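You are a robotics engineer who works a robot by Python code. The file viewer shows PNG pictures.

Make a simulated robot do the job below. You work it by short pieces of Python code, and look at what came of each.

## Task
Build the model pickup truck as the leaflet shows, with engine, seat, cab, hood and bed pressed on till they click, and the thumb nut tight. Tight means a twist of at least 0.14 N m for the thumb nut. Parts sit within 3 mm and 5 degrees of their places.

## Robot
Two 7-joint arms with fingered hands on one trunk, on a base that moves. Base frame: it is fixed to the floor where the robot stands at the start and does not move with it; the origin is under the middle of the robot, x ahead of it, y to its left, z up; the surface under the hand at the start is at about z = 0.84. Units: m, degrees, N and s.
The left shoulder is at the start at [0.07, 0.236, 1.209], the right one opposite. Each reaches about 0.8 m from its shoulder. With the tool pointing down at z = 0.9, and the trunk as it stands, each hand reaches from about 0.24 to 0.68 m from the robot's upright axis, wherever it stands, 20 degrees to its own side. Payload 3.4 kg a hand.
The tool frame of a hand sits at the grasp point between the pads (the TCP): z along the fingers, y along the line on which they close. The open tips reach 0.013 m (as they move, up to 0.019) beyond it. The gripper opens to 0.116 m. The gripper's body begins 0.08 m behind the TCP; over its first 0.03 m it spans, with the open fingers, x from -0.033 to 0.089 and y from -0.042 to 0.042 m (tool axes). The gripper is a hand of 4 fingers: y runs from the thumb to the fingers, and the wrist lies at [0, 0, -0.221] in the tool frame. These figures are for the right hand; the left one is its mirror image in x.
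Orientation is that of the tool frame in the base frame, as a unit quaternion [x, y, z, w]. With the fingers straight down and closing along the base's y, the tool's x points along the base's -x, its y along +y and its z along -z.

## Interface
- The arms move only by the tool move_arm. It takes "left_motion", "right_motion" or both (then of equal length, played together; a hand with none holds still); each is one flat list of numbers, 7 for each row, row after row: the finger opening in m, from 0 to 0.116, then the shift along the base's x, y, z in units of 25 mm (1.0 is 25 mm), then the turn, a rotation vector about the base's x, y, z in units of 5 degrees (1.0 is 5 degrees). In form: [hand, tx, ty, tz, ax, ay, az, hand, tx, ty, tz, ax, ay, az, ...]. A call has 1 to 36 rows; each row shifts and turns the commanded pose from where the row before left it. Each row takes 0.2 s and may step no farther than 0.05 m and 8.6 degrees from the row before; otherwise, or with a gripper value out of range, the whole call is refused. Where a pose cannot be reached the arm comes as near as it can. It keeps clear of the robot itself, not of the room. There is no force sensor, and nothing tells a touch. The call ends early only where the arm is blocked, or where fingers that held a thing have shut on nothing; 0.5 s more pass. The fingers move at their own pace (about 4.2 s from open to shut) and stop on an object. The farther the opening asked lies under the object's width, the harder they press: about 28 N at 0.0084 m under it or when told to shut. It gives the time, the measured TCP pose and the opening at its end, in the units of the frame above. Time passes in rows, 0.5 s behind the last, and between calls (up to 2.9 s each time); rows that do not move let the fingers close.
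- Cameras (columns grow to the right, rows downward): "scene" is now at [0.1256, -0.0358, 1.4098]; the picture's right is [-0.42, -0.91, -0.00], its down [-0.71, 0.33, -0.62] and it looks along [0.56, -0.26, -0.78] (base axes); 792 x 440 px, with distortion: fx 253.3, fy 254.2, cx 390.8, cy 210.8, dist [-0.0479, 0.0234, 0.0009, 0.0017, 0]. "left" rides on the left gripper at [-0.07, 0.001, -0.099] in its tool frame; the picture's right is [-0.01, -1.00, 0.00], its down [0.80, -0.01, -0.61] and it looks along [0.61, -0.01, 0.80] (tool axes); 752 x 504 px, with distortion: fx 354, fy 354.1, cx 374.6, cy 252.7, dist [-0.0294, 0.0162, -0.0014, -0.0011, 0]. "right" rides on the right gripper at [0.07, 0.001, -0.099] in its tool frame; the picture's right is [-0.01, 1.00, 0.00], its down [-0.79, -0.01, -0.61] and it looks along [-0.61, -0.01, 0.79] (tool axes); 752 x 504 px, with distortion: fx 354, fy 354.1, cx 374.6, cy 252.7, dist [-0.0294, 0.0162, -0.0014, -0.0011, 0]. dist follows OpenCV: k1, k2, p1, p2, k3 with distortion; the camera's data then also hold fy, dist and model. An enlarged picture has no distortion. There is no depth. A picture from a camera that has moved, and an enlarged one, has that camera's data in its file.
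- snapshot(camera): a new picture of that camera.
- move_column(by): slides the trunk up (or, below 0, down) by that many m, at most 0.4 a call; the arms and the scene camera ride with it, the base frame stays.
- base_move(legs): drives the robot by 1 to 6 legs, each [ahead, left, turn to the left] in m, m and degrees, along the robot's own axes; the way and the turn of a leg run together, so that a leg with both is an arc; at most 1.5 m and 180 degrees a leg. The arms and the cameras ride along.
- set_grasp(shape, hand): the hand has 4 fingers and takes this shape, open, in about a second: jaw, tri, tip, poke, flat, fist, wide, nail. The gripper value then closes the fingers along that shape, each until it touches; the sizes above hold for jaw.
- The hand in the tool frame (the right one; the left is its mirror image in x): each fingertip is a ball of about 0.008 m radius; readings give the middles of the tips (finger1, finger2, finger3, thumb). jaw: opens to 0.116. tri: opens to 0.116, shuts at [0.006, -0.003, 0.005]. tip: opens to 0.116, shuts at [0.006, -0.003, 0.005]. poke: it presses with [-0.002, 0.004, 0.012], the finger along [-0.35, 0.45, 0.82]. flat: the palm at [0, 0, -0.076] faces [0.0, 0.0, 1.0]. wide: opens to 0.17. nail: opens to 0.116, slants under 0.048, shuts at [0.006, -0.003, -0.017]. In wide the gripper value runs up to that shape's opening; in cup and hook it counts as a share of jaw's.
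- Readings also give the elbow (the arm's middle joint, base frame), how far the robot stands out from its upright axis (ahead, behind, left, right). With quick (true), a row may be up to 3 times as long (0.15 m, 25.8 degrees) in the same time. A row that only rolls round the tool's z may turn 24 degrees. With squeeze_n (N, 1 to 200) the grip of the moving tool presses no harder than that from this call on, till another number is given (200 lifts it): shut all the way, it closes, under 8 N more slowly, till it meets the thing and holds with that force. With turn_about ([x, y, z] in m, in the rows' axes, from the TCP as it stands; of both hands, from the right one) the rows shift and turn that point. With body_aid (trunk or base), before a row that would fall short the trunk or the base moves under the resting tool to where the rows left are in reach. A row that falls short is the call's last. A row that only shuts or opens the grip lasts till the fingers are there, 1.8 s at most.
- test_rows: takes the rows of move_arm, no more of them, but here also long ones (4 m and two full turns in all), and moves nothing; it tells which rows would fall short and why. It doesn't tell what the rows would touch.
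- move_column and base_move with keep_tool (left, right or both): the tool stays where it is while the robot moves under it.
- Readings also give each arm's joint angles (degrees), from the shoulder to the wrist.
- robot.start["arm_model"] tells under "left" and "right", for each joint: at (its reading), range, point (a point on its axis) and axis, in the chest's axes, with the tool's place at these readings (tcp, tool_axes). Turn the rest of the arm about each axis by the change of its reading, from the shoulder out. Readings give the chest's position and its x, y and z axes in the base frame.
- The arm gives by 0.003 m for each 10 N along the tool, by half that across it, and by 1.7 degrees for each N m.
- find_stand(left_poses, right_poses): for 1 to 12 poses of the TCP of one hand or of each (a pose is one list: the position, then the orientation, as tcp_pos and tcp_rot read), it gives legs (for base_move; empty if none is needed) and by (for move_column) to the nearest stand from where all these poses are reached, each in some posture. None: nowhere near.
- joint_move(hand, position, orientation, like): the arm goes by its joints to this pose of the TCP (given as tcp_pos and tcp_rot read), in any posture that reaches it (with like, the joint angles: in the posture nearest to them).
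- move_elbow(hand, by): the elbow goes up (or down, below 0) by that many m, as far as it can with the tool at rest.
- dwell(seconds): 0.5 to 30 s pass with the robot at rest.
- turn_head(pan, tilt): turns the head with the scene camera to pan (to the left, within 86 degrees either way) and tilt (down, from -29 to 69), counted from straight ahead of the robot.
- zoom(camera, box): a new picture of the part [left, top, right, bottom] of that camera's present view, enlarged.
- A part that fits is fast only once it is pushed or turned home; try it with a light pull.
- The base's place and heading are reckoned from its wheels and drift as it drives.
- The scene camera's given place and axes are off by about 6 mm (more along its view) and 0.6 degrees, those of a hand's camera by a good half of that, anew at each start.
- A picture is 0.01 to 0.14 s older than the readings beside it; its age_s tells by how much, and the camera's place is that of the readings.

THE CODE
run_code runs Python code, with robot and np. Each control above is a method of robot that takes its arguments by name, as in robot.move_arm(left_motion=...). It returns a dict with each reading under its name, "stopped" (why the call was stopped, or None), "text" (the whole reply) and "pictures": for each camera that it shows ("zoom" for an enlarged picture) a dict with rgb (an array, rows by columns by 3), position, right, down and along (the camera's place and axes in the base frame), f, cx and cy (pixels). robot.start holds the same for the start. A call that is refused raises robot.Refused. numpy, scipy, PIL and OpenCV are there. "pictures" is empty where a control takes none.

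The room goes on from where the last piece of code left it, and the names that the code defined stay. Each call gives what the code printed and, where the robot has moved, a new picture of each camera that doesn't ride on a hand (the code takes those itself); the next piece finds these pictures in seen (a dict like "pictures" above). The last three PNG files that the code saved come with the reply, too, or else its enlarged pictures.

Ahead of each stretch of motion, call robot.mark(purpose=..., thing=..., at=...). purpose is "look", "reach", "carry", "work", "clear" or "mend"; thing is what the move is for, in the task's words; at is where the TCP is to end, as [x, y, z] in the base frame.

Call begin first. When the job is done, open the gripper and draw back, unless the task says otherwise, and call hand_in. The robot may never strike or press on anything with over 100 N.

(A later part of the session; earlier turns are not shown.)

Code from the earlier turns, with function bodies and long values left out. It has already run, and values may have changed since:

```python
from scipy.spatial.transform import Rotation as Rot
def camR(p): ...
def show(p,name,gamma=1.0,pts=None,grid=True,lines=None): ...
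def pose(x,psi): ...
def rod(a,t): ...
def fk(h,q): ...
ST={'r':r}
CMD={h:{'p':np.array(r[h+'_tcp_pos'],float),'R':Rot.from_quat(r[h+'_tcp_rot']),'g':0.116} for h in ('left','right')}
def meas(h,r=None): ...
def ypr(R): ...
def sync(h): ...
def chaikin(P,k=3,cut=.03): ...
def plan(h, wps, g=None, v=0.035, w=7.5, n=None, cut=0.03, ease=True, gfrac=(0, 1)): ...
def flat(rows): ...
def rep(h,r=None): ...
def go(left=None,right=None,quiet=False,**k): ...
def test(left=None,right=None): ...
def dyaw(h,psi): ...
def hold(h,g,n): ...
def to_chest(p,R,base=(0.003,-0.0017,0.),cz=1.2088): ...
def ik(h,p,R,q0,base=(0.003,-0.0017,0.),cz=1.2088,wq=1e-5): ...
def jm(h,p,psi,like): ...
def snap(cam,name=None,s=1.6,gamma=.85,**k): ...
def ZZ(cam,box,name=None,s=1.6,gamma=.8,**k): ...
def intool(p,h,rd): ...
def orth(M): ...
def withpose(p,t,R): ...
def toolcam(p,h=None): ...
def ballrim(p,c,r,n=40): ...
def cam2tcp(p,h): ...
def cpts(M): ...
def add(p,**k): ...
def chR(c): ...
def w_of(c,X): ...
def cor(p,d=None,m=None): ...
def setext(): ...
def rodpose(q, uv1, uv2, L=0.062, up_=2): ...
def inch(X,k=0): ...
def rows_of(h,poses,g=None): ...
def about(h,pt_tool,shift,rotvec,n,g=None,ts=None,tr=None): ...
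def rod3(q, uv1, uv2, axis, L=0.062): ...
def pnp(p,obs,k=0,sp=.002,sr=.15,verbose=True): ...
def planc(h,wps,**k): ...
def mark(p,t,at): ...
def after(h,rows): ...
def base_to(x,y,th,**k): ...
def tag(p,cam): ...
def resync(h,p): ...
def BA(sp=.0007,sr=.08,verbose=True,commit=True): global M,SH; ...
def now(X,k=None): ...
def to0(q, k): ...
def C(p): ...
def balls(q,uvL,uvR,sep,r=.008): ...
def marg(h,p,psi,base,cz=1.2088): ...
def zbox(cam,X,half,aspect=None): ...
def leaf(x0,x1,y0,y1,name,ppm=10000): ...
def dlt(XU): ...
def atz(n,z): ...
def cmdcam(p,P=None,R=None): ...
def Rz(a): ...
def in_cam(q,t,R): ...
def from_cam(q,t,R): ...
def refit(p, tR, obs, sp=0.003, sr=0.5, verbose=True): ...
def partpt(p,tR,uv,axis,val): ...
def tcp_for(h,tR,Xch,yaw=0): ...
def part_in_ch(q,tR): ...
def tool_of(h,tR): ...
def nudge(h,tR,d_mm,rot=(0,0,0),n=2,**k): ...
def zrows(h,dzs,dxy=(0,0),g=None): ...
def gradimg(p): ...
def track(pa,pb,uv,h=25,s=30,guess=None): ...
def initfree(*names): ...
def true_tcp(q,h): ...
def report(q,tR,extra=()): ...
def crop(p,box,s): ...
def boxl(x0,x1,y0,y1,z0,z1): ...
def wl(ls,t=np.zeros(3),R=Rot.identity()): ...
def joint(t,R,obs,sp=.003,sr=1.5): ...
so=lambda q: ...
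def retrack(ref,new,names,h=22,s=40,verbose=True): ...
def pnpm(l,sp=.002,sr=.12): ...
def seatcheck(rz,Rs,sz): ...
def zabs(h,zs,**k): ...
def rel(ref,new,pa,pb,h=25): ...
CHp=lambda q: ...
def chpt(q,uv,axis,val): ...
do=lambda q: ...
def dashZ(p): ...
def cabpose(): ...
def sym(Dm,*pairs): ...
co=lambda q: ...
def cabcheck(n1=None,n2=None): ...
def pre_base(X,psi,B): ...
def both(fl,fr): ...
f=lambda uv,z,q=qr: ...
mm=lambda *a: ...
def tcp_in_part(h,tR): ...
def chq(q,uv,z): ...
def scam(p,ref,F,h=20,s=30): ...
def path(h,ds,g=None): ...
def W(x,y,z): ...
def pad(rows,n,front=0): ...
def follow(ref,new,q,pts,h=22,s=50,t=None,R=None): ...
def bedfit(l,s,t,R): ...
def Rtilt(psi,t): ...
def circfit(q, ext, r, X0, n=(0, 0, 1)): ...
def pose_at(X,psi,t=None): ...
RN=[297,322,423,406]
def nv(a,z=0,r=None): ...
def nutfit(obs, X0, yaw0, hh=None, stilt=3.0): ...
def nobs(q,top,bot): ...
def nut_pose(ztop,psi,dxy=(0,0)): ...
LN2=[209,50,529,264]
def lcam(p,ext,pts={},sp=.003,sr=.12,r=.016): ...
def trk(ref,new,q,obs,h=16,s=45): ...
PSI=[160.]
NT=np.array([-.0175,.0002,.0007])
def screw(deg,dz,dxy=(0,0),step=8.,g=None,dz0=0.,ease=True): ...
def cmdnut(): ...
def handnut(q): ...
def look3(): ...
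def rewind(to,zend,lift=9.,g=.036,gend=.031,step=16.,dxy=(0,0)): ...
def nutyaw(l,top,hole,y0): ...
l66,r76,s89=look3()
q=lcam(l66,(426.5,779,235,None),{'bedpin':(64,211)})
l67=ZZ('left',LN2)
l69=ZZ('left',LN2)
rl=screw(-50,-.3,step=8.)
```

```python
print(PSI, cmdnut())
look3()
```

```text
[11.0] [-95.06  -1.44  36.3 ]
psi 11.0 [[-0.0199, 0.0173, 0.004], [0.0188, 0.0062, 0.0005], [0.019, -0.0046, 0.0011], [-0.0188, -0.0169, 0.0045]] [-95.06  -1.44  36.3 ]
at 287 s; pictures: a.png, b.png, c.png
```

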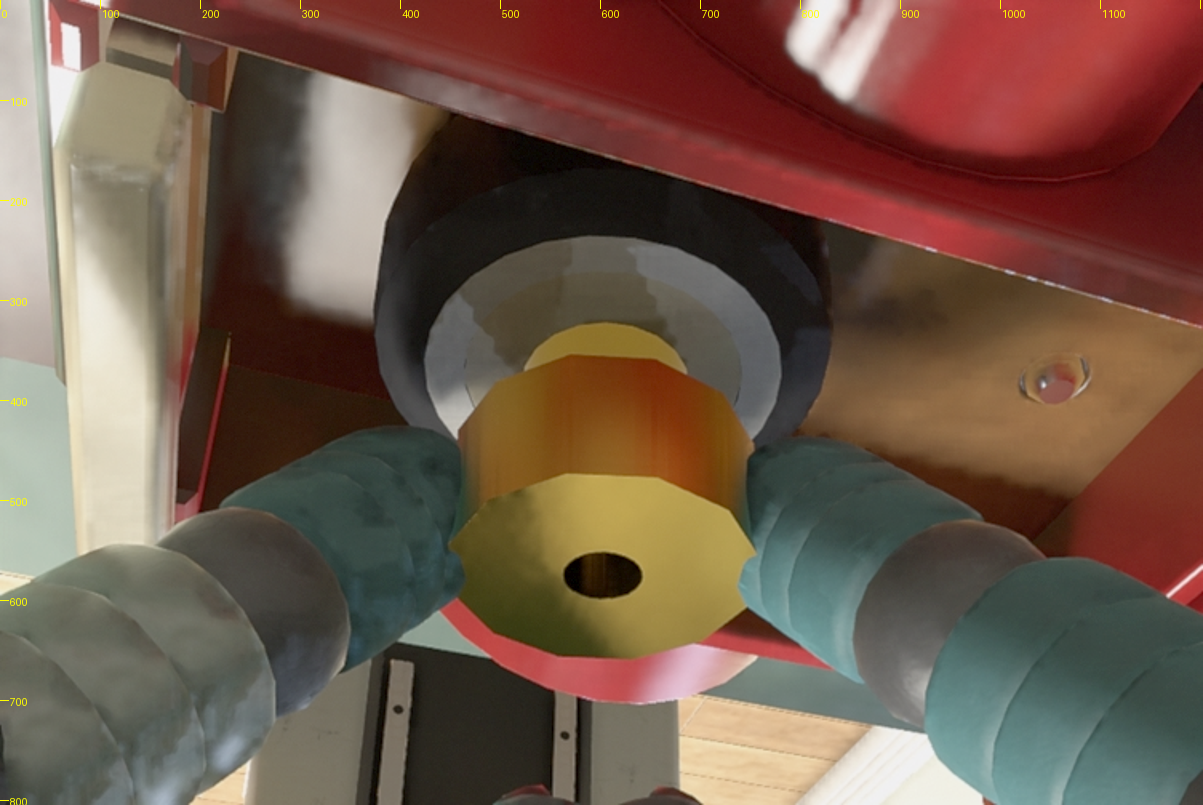

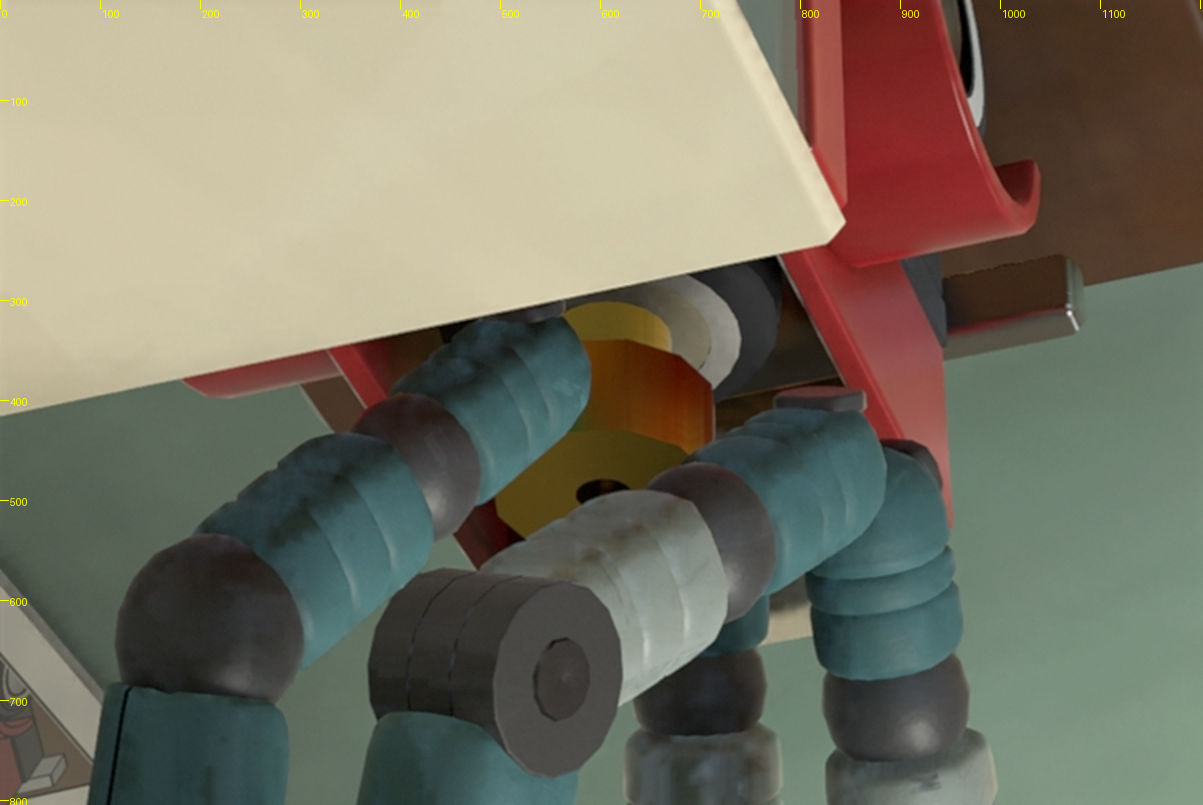

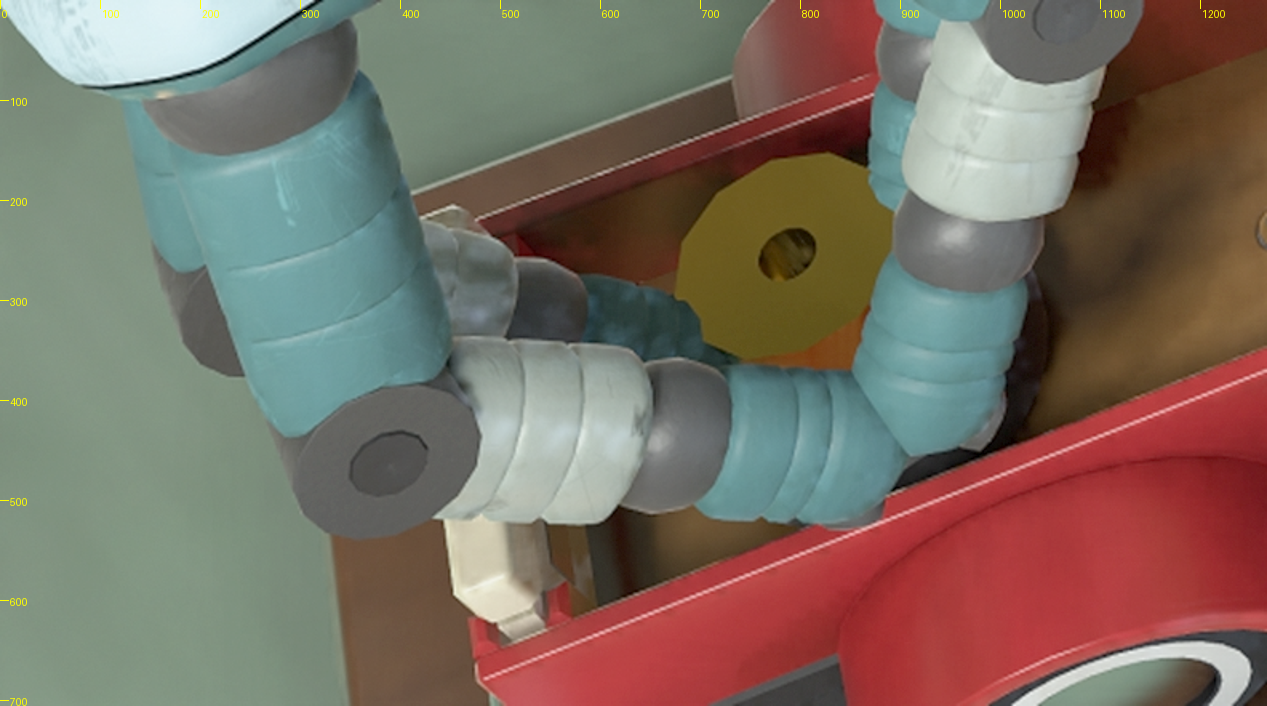

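```python
mark('work','thumb nut',CMD['left']['p'])
go(left=screw(-45,-.2,step=8.)); PSI[0]-=45
l,r,s=look3()
```

```text
left t 289.3 pos [ 0.5318 -0.3033  0.938 ] err mm [ 0.6 -2.   7.2] ypr [-36.92  19.96  14.32] cmd [-36.44  19.71  13.98] w 0.0166 q [93.4, 19.4, -105.9, 87.2, -71.1, 94.8, -52.8]
psi -34.0 [[-0.0192, 0.0165, 0.0049], [0.0188, 0.0062, 0.0005], [0.019, -0.0046, 0.0011], [-0.0188, -0.0169, 0.0045]] [-95.06  -1.44  36.1 ]
at 289 s; pictures: scene, a.png, b.png, c.png
```

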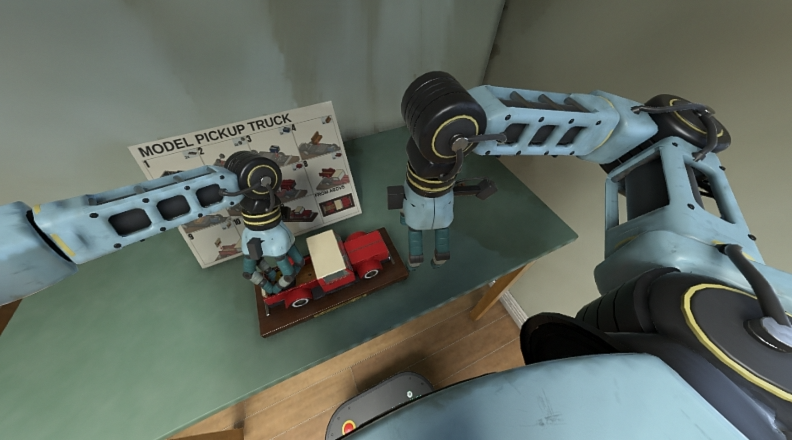

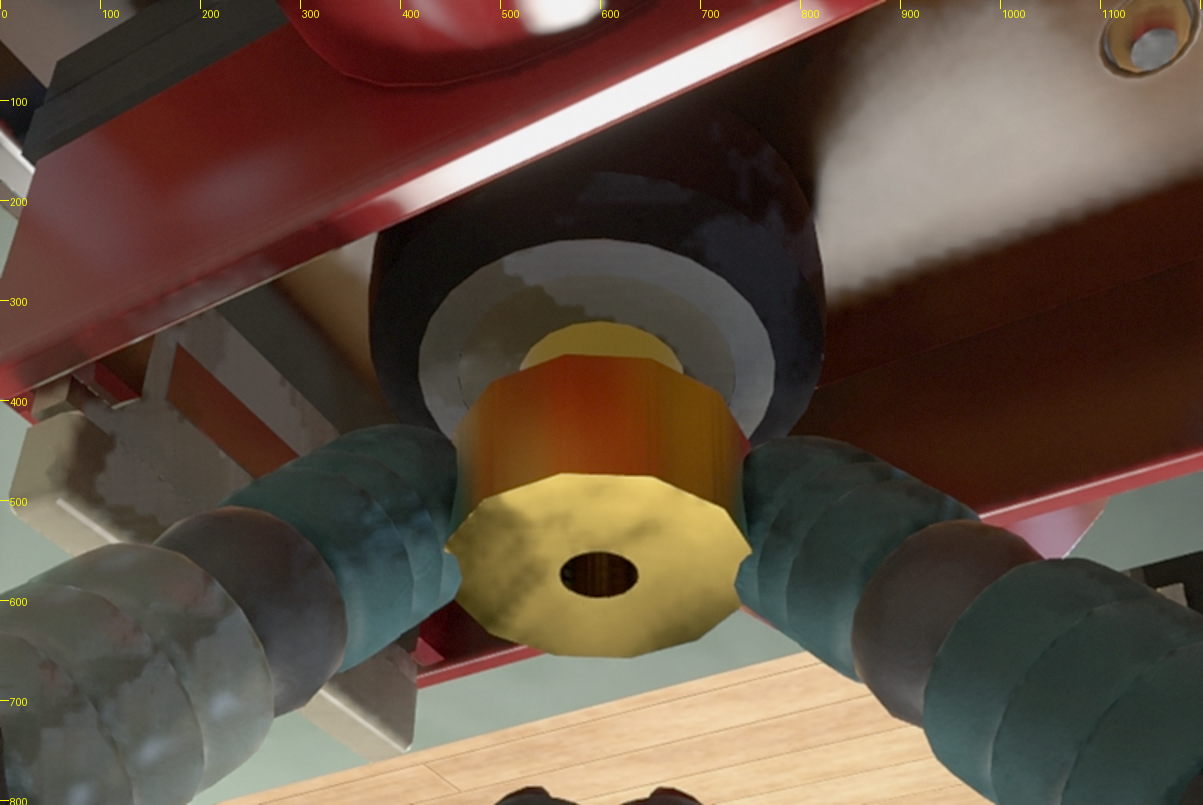

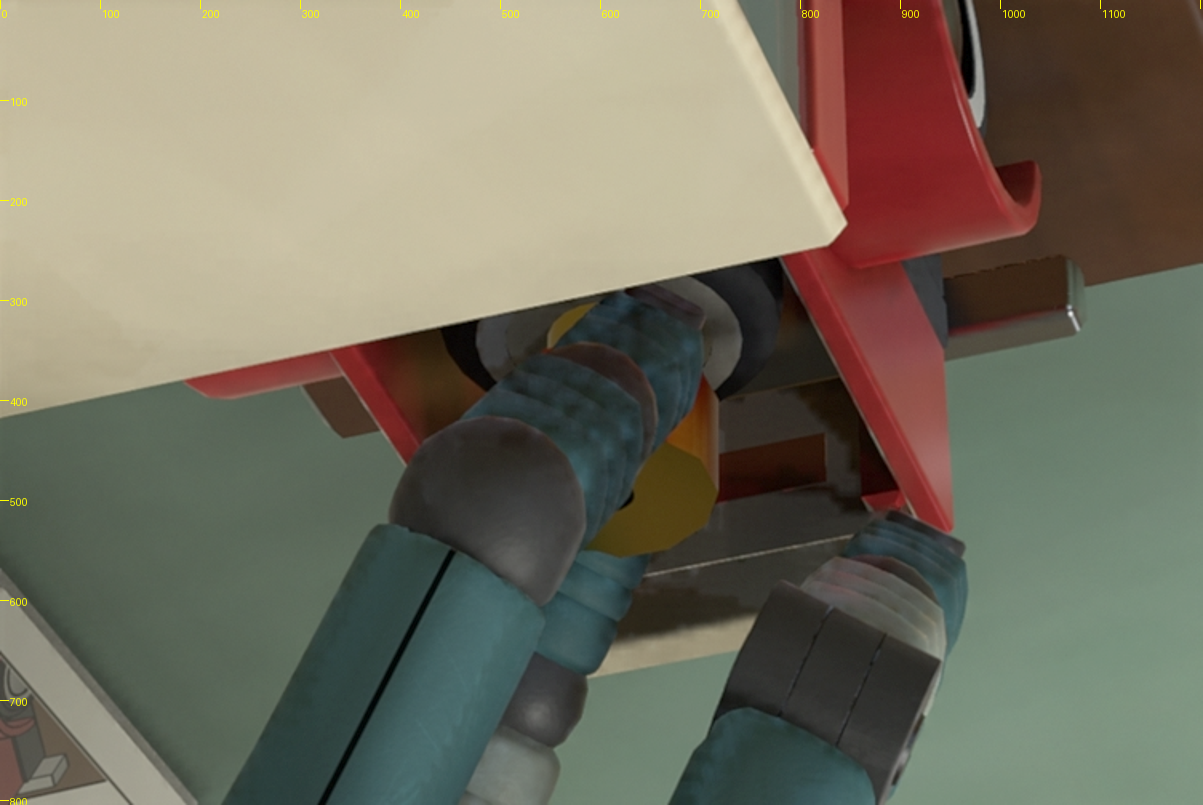

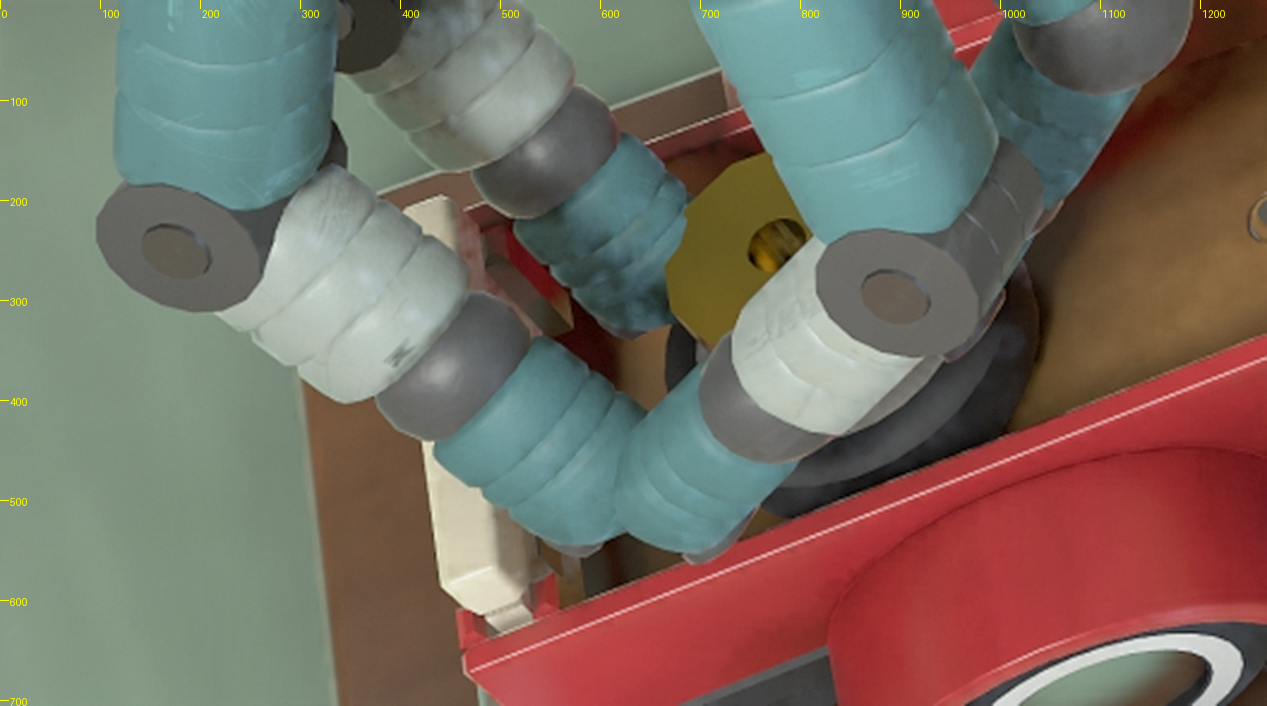

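```python
rows=screw(-105,-.3,step=8.)
print(test(left=rows))
mark('work','thumb nut',CMD['left']['p']+np.array(rows)[:,1:4].sum(0)*.025)
go(left=rows); PSI[0]-=105
l,r,s=look3()
```

```text
every row is in reach
left fingertips at the last pose, as now bent (base frame): [[0.555, -0.322, 0.925], [0.573, -0.292, 0.944], [0.566, -0.284, 0.944], [0.534, -0.296, 0.926]]
None
left t 292.9 pos [ 0.5574 -0.2983  0.9365] err mm [1.4 1.1 6. ] ypr [-136.43  -17.97   16.47] cmd [-136.42  -17.88   16.28] w 0.0164 q [101.1, 20.3, -113.1, 112.9, -104.0, 86.9, -129.5]
psi -139.0 [[-0.019, 0.0178, 0.0047], [0.0188, 0.0062, 0.0005], [0.019, -0.0046, 0.0011], [-0.0191, -0.0164, 0.0044]] [-95.06  -1.44  35.8 ]
at 293 s; pictures: scene, a.png, b.png, c.png
```

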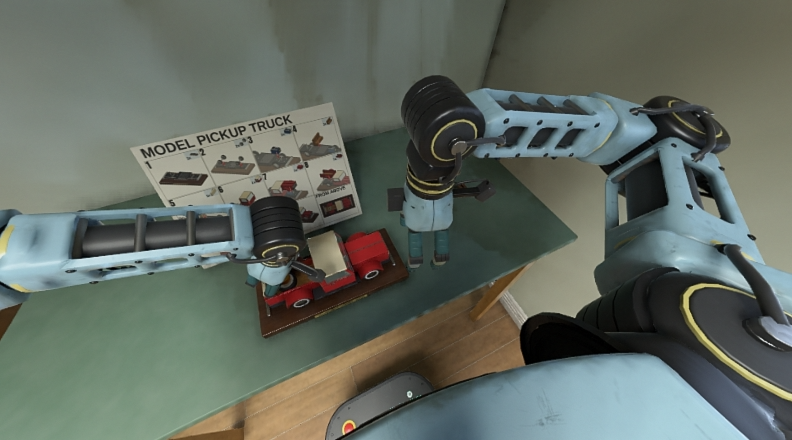

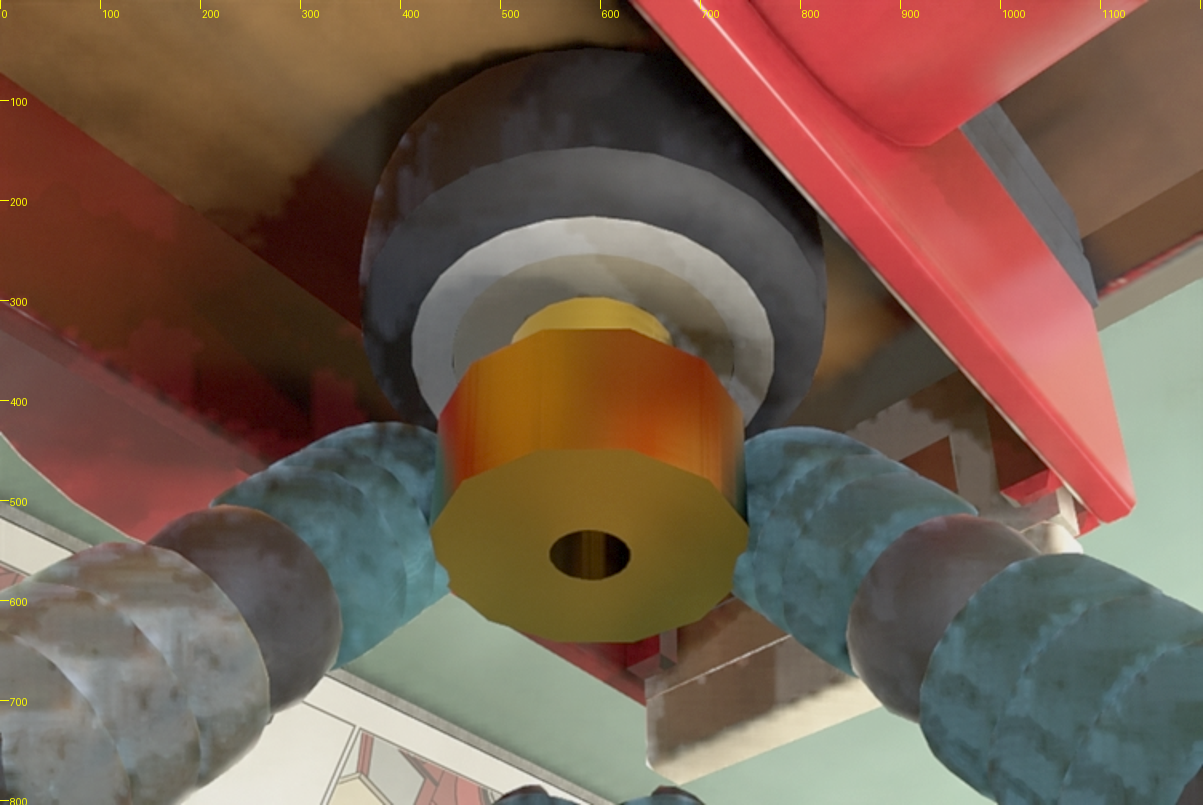

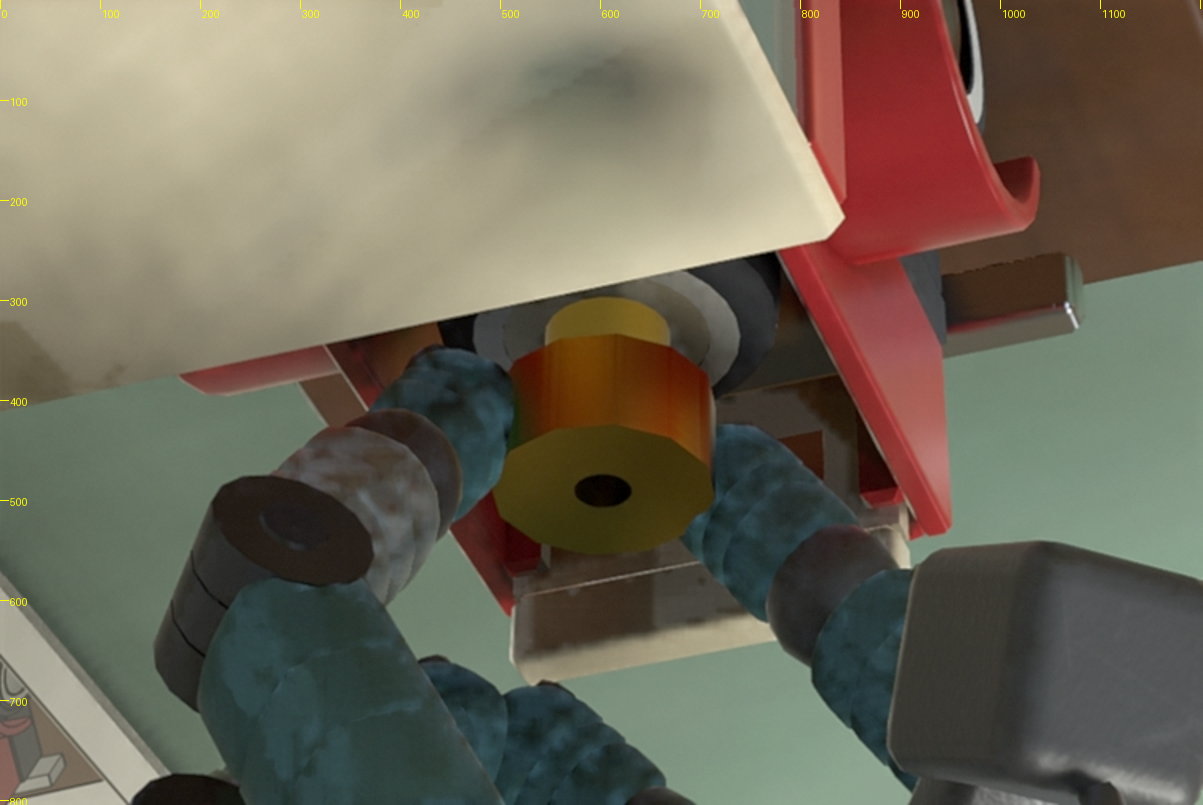

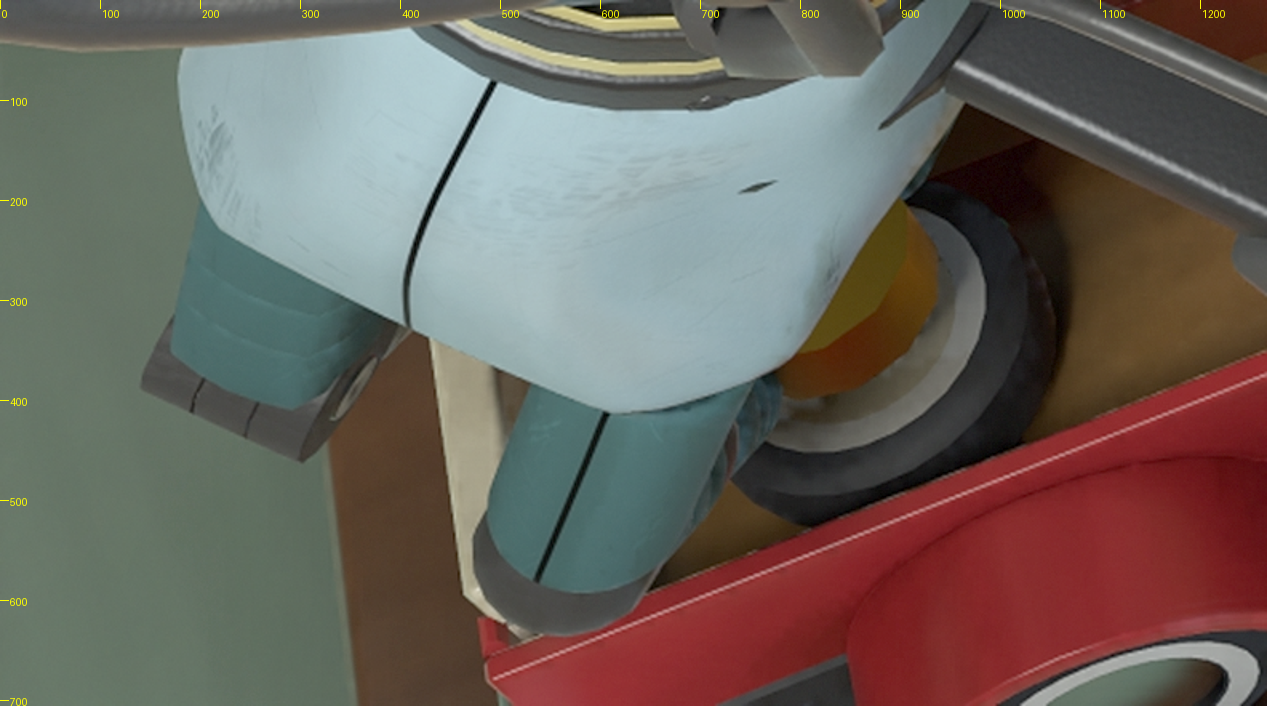

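```python
print(LN2,RN)
X=W(-95.4,0,27)
l2=ZZ('left',zbox('left',X,.022) if False else [LN2[0]+ (LN2[2]-LN2[0])*.28, LN2[1]+(LN2[3]-LN2[1])*.15, LN2[0]+(LN2[2]-LN2[0])*.70, LN2[1]+(LN2[3]-LN2[1])*.6],'a.png',gamma=.7)
r2=ZZ('right',[RN[0]+ (RN[2]-RN[0])*.33, RN[1]+(RN[3]-RN[1])*.3, RN[0]+(RN[2]-RN[0])*.68, RN[1]+(RN[3]-RN[1])*.72],'b.png',gamma=.7)
```

```text
[209, 50, 529, 264] [297, 322, 423, 406]
at 293 s; pictures: a.png, b.png
```

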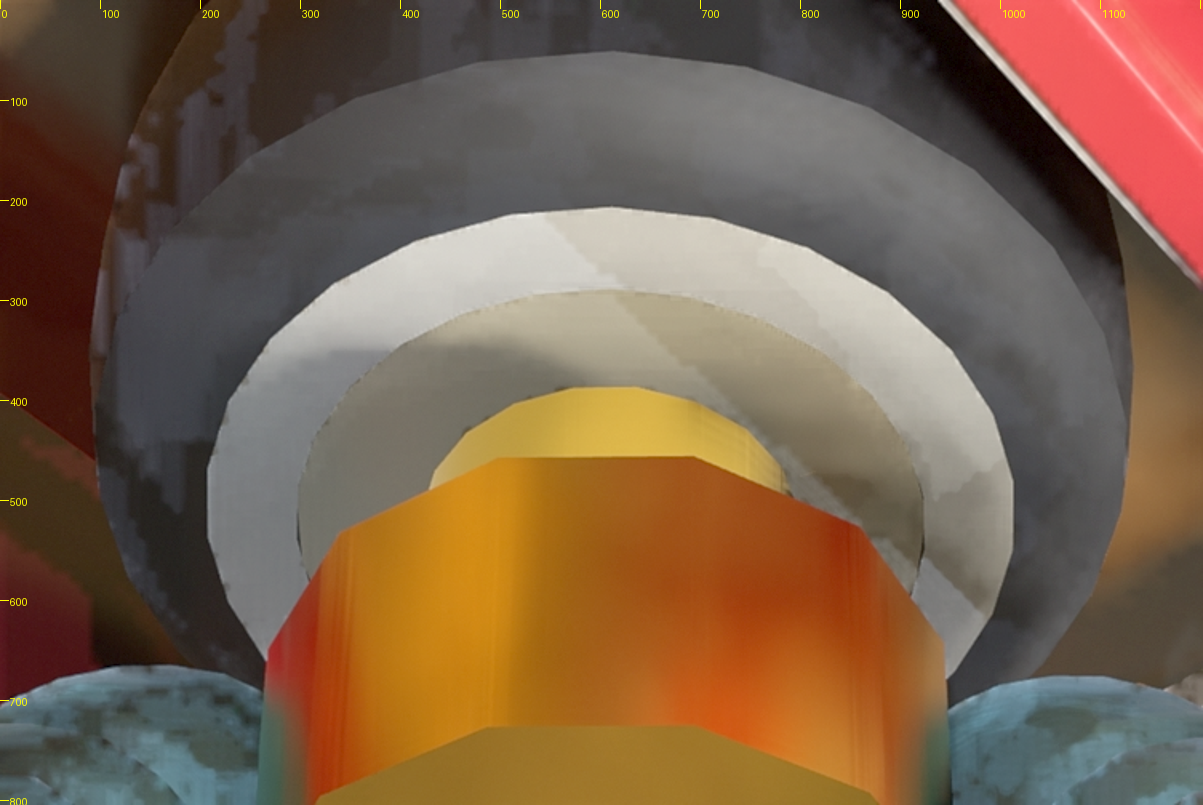

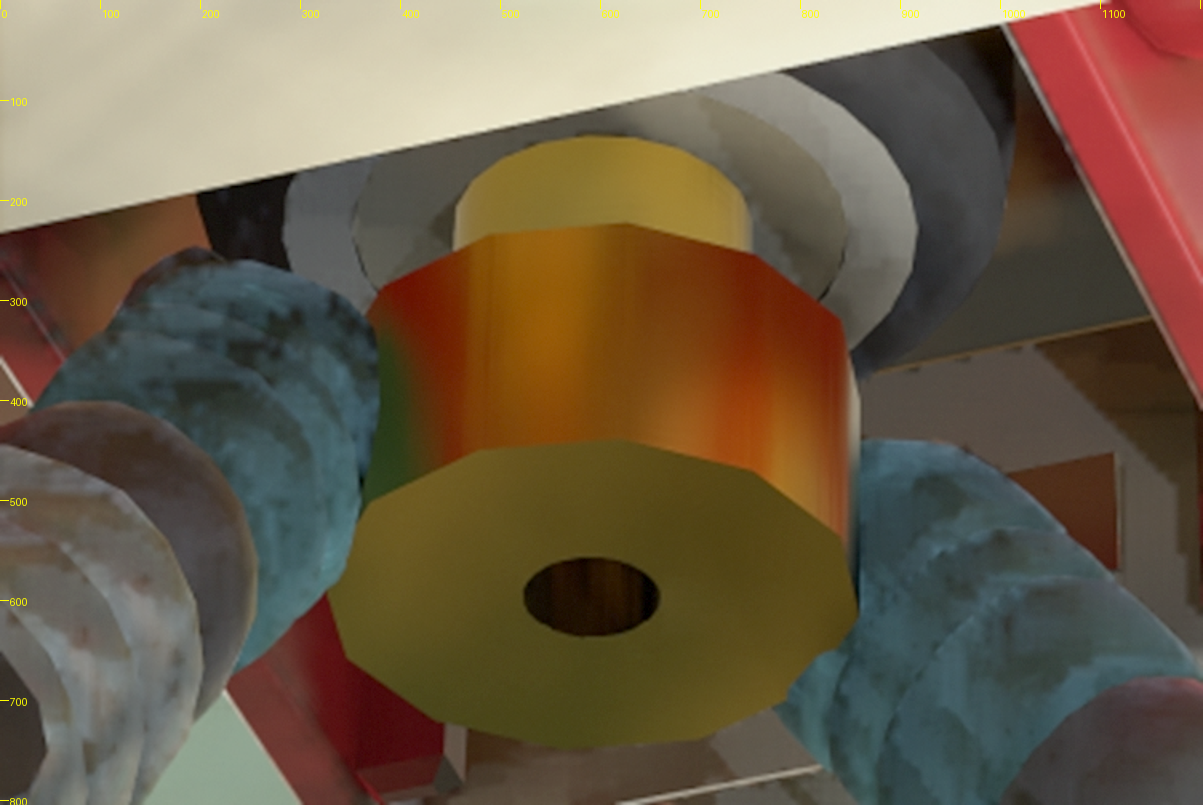

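```python
RN3=[RN[0]+ (RN[2]-RN[0])*.33, RN[1]+(RN[3]-RN[1])*.3, RN[0]+(RN[2]-RN[0])*.68, RN[1]+(RN[3]-RN[1])*.72]
rows=screw(-15,0,step=8.)
mark('work','thumb nut',CMD['left']['p']+np.array(rows)[:,1:4].sum(0)*.025)
go(left=rows); PSI[0]-=15
l=ZZ('left',LN2,'a.png',gamma=.7); r3=ZZ('right',RN3,'b.png',gamma=.7); print(ST['r']['left_fingertips'])
```

```text
left t 294.1 pos [ 0.5617 -0.3007  0.9373] err mm [3.4 2.1 6.8] ypr [-151.28  -21.86   11.44] cmd [-151.9   -21.44   11.04] w 0.0159 q [102.5, 23.2, -114.6, 117.4, -109.0, 82.2, -140.6]
[[-0.019, 0.0178, 0.0047], [0.0188, 0.0062, 0.0005], [0.019, -0.0046, 0.0011], [-0.0191, -0.0164, 0.0044]]
at 294 s; pictures: scene, a.png, b.png
```

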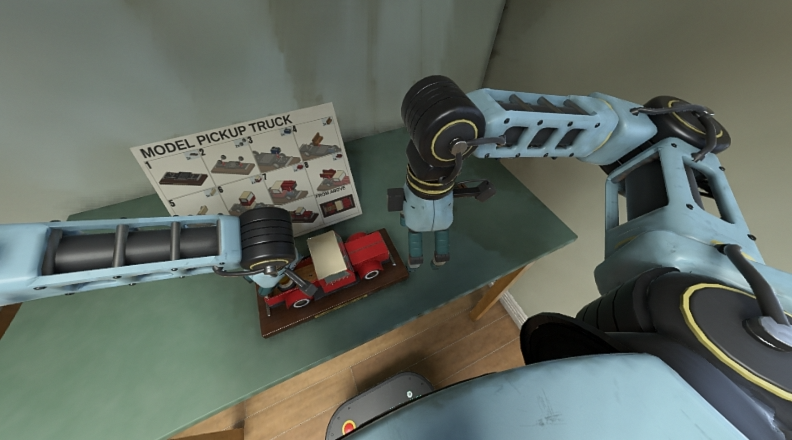

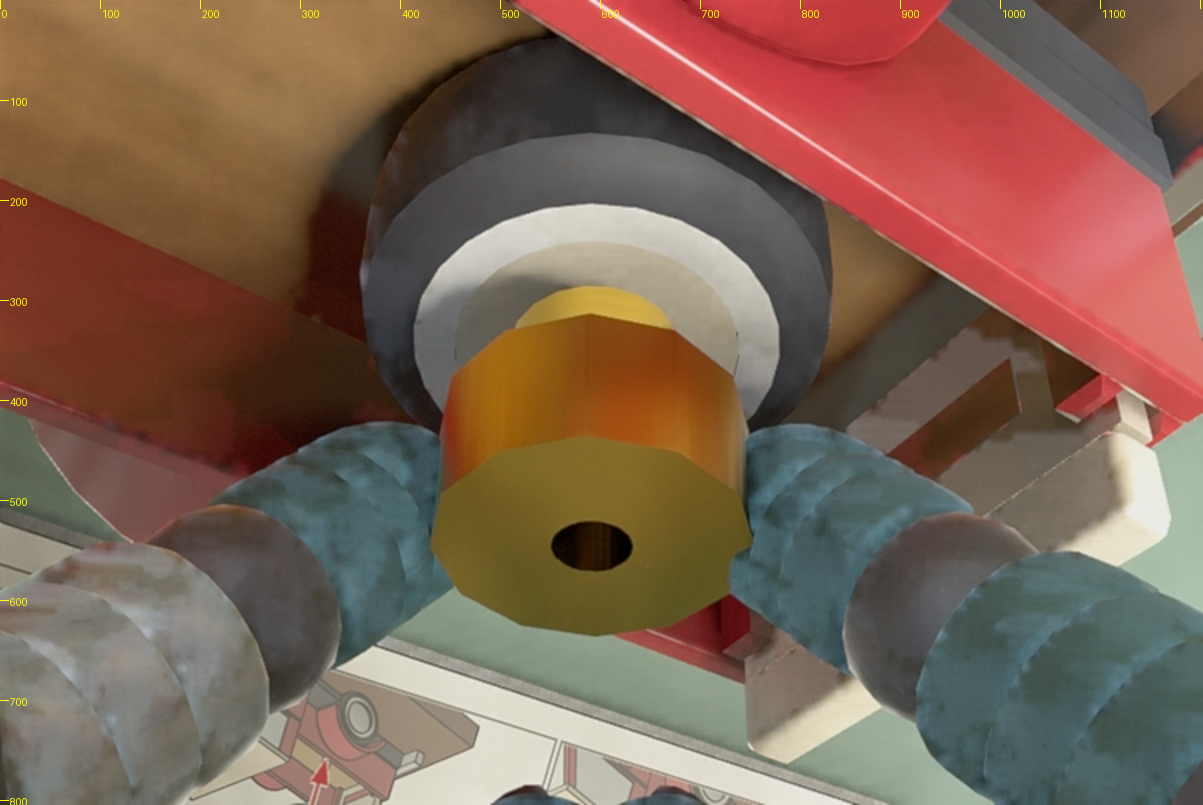

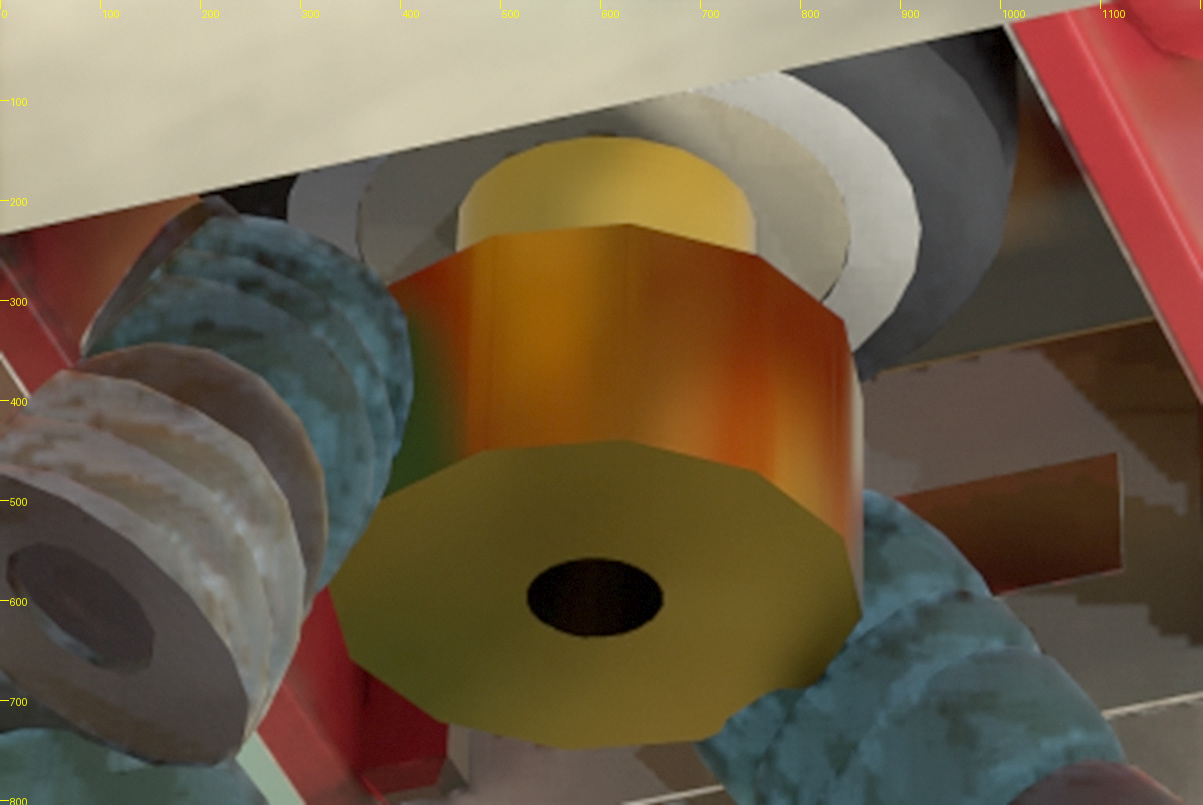

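```python
A0=ZZ('left',[0,0,752,504],'a.png',gamma=.7); A0z=l; A0r=r3; rA=ST['r']
print(rA['text'])
print(NT)
```

```text
time_s: 294.1
left_tcp_pos: [0.5617, -0.3007, 0.9373]
left_tcp_rot: [0.951, 0.224, 0.207, -0.048]
left_gripper_width: 0.0159
left_shape: jaw
left_fingertips: [[-0.019, 0.0178, 0.0047], [0.0188, 0.0062, 0.0005], [0.019, -0.0046, 0.0011], [-0.0191, -0.0164, 0.0044]]
left_joint angles: [102.5, 23.2, -114.6, 117.4, -109.0, 82.2, -140.6]
left_elbow: [0.4856, -0.0615, 1.2593]
right_tcp_pos: [0.4178, -0.5462, 1.0542]
right_tcp_rot: [-0.54, 0.842, 0.001, 0.002]
right_gripper_width: 0.0703
right_shape: jaw
right_fingertips: [[0.0188, 0.043, 0.0046], [-0.0198, 0.0431, 0.004], [-0.0195, -0.0435, 0.0058], [0.0193, -0.0431, 0.0042]]
right_joint angles: [88.9, 60.5, -73.3, 139.5, -78.5, 100.3, 98.7]
right_elbow: [0.3045, -0.8246, 1.2171]
left joints allow a turn about the tool's z of: [30.0, -330.0]
trunk travel left (down, up): [-0.716, 0.224]
robot x, y, heading: [0.124, -0.3448, -5.9]
stands out: [0.47, 0.263, 0.386, 0.526]
chest position: [0.128, -0.343, 1.2112]
chest axes: [[0.9946, -0.1038, -0.004], [0.1038, 0.9946, -0.0003], [0.004, -0.0001, 1.0]]
head pan, tilt: [-25.0, 51.3]
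[-0.0175  0.0002  0.0007]
at 294 s; pictures: a.png
```

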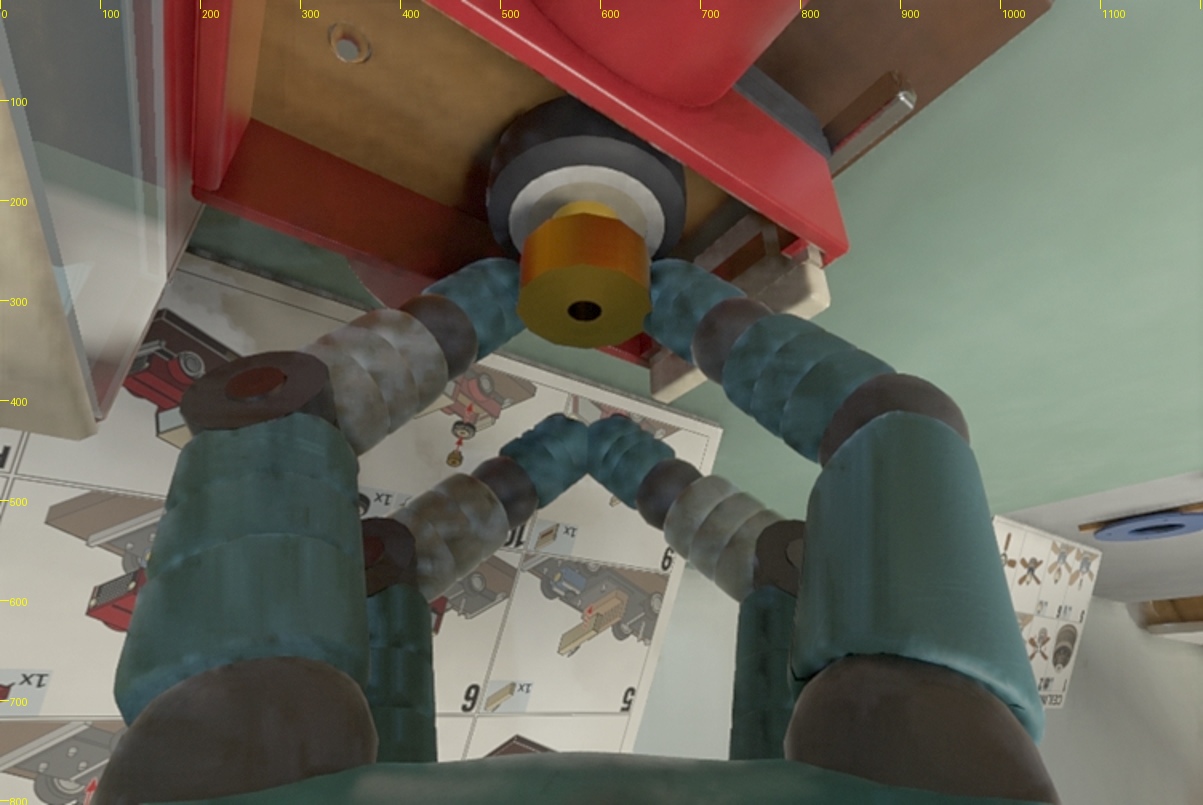

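```python
FB=[612,300,752,394]
A0f=ZZ('left',FB,None)
mark('clear','thumb nut',CMD['left']['p'])
go(left=hold('left',.033,1))
A1=ZZ('left',[0,0,752,504],'c.png',gamma=.7); A1z=ZZ('left',LN2,'a.png',gamma=.7); A1f=ZZ('left',FB,None); A1r=ZZ('right',RN3,'b.png',gamma=.7); rB=ST['r']
print(rB['left_tcp_pos'],rB['left_tcp_rot'],rB['left_joint angles'],rB['left_fingertips'])
print('cam d',(np.array(A1['position'])-A0['position'])*1e3, Rot.from_matrix(camR(A1)@camR(A0).T).as_rotvec(degrees=True))
```

```text
left t 295.2 pos [ 0.5595 -0.3045  0.9371] err mm [ 1.2 -1.7  6.6] ypr [-152.07  -21.84   11.14] cmd [-151.9   -21.44   11.04] w 0.0311 q [102.5, 23.1, -114.6, 117.7, -109.0, 82.0, -140.9]
[0.5595, -0.3045, 0.9371] [0.953, 0.218, 0.206, -0.047] [102.5, 23.1, -114.6, 117.7, -109.0, 82.0, -140.9] [[-0.0193, 0.0256, 0.005], [0.0191, 0.0232, 0.0037], [0.0193, -0.0226, 0.0059], [-0.0182, -0.0246, 0.0054]]
cam d [-3.8 -1.7  0.7] [ 0.0593  0.1464 -0.7067]
at 295 s; pictures: scene, c.png, a.png, b.png
```

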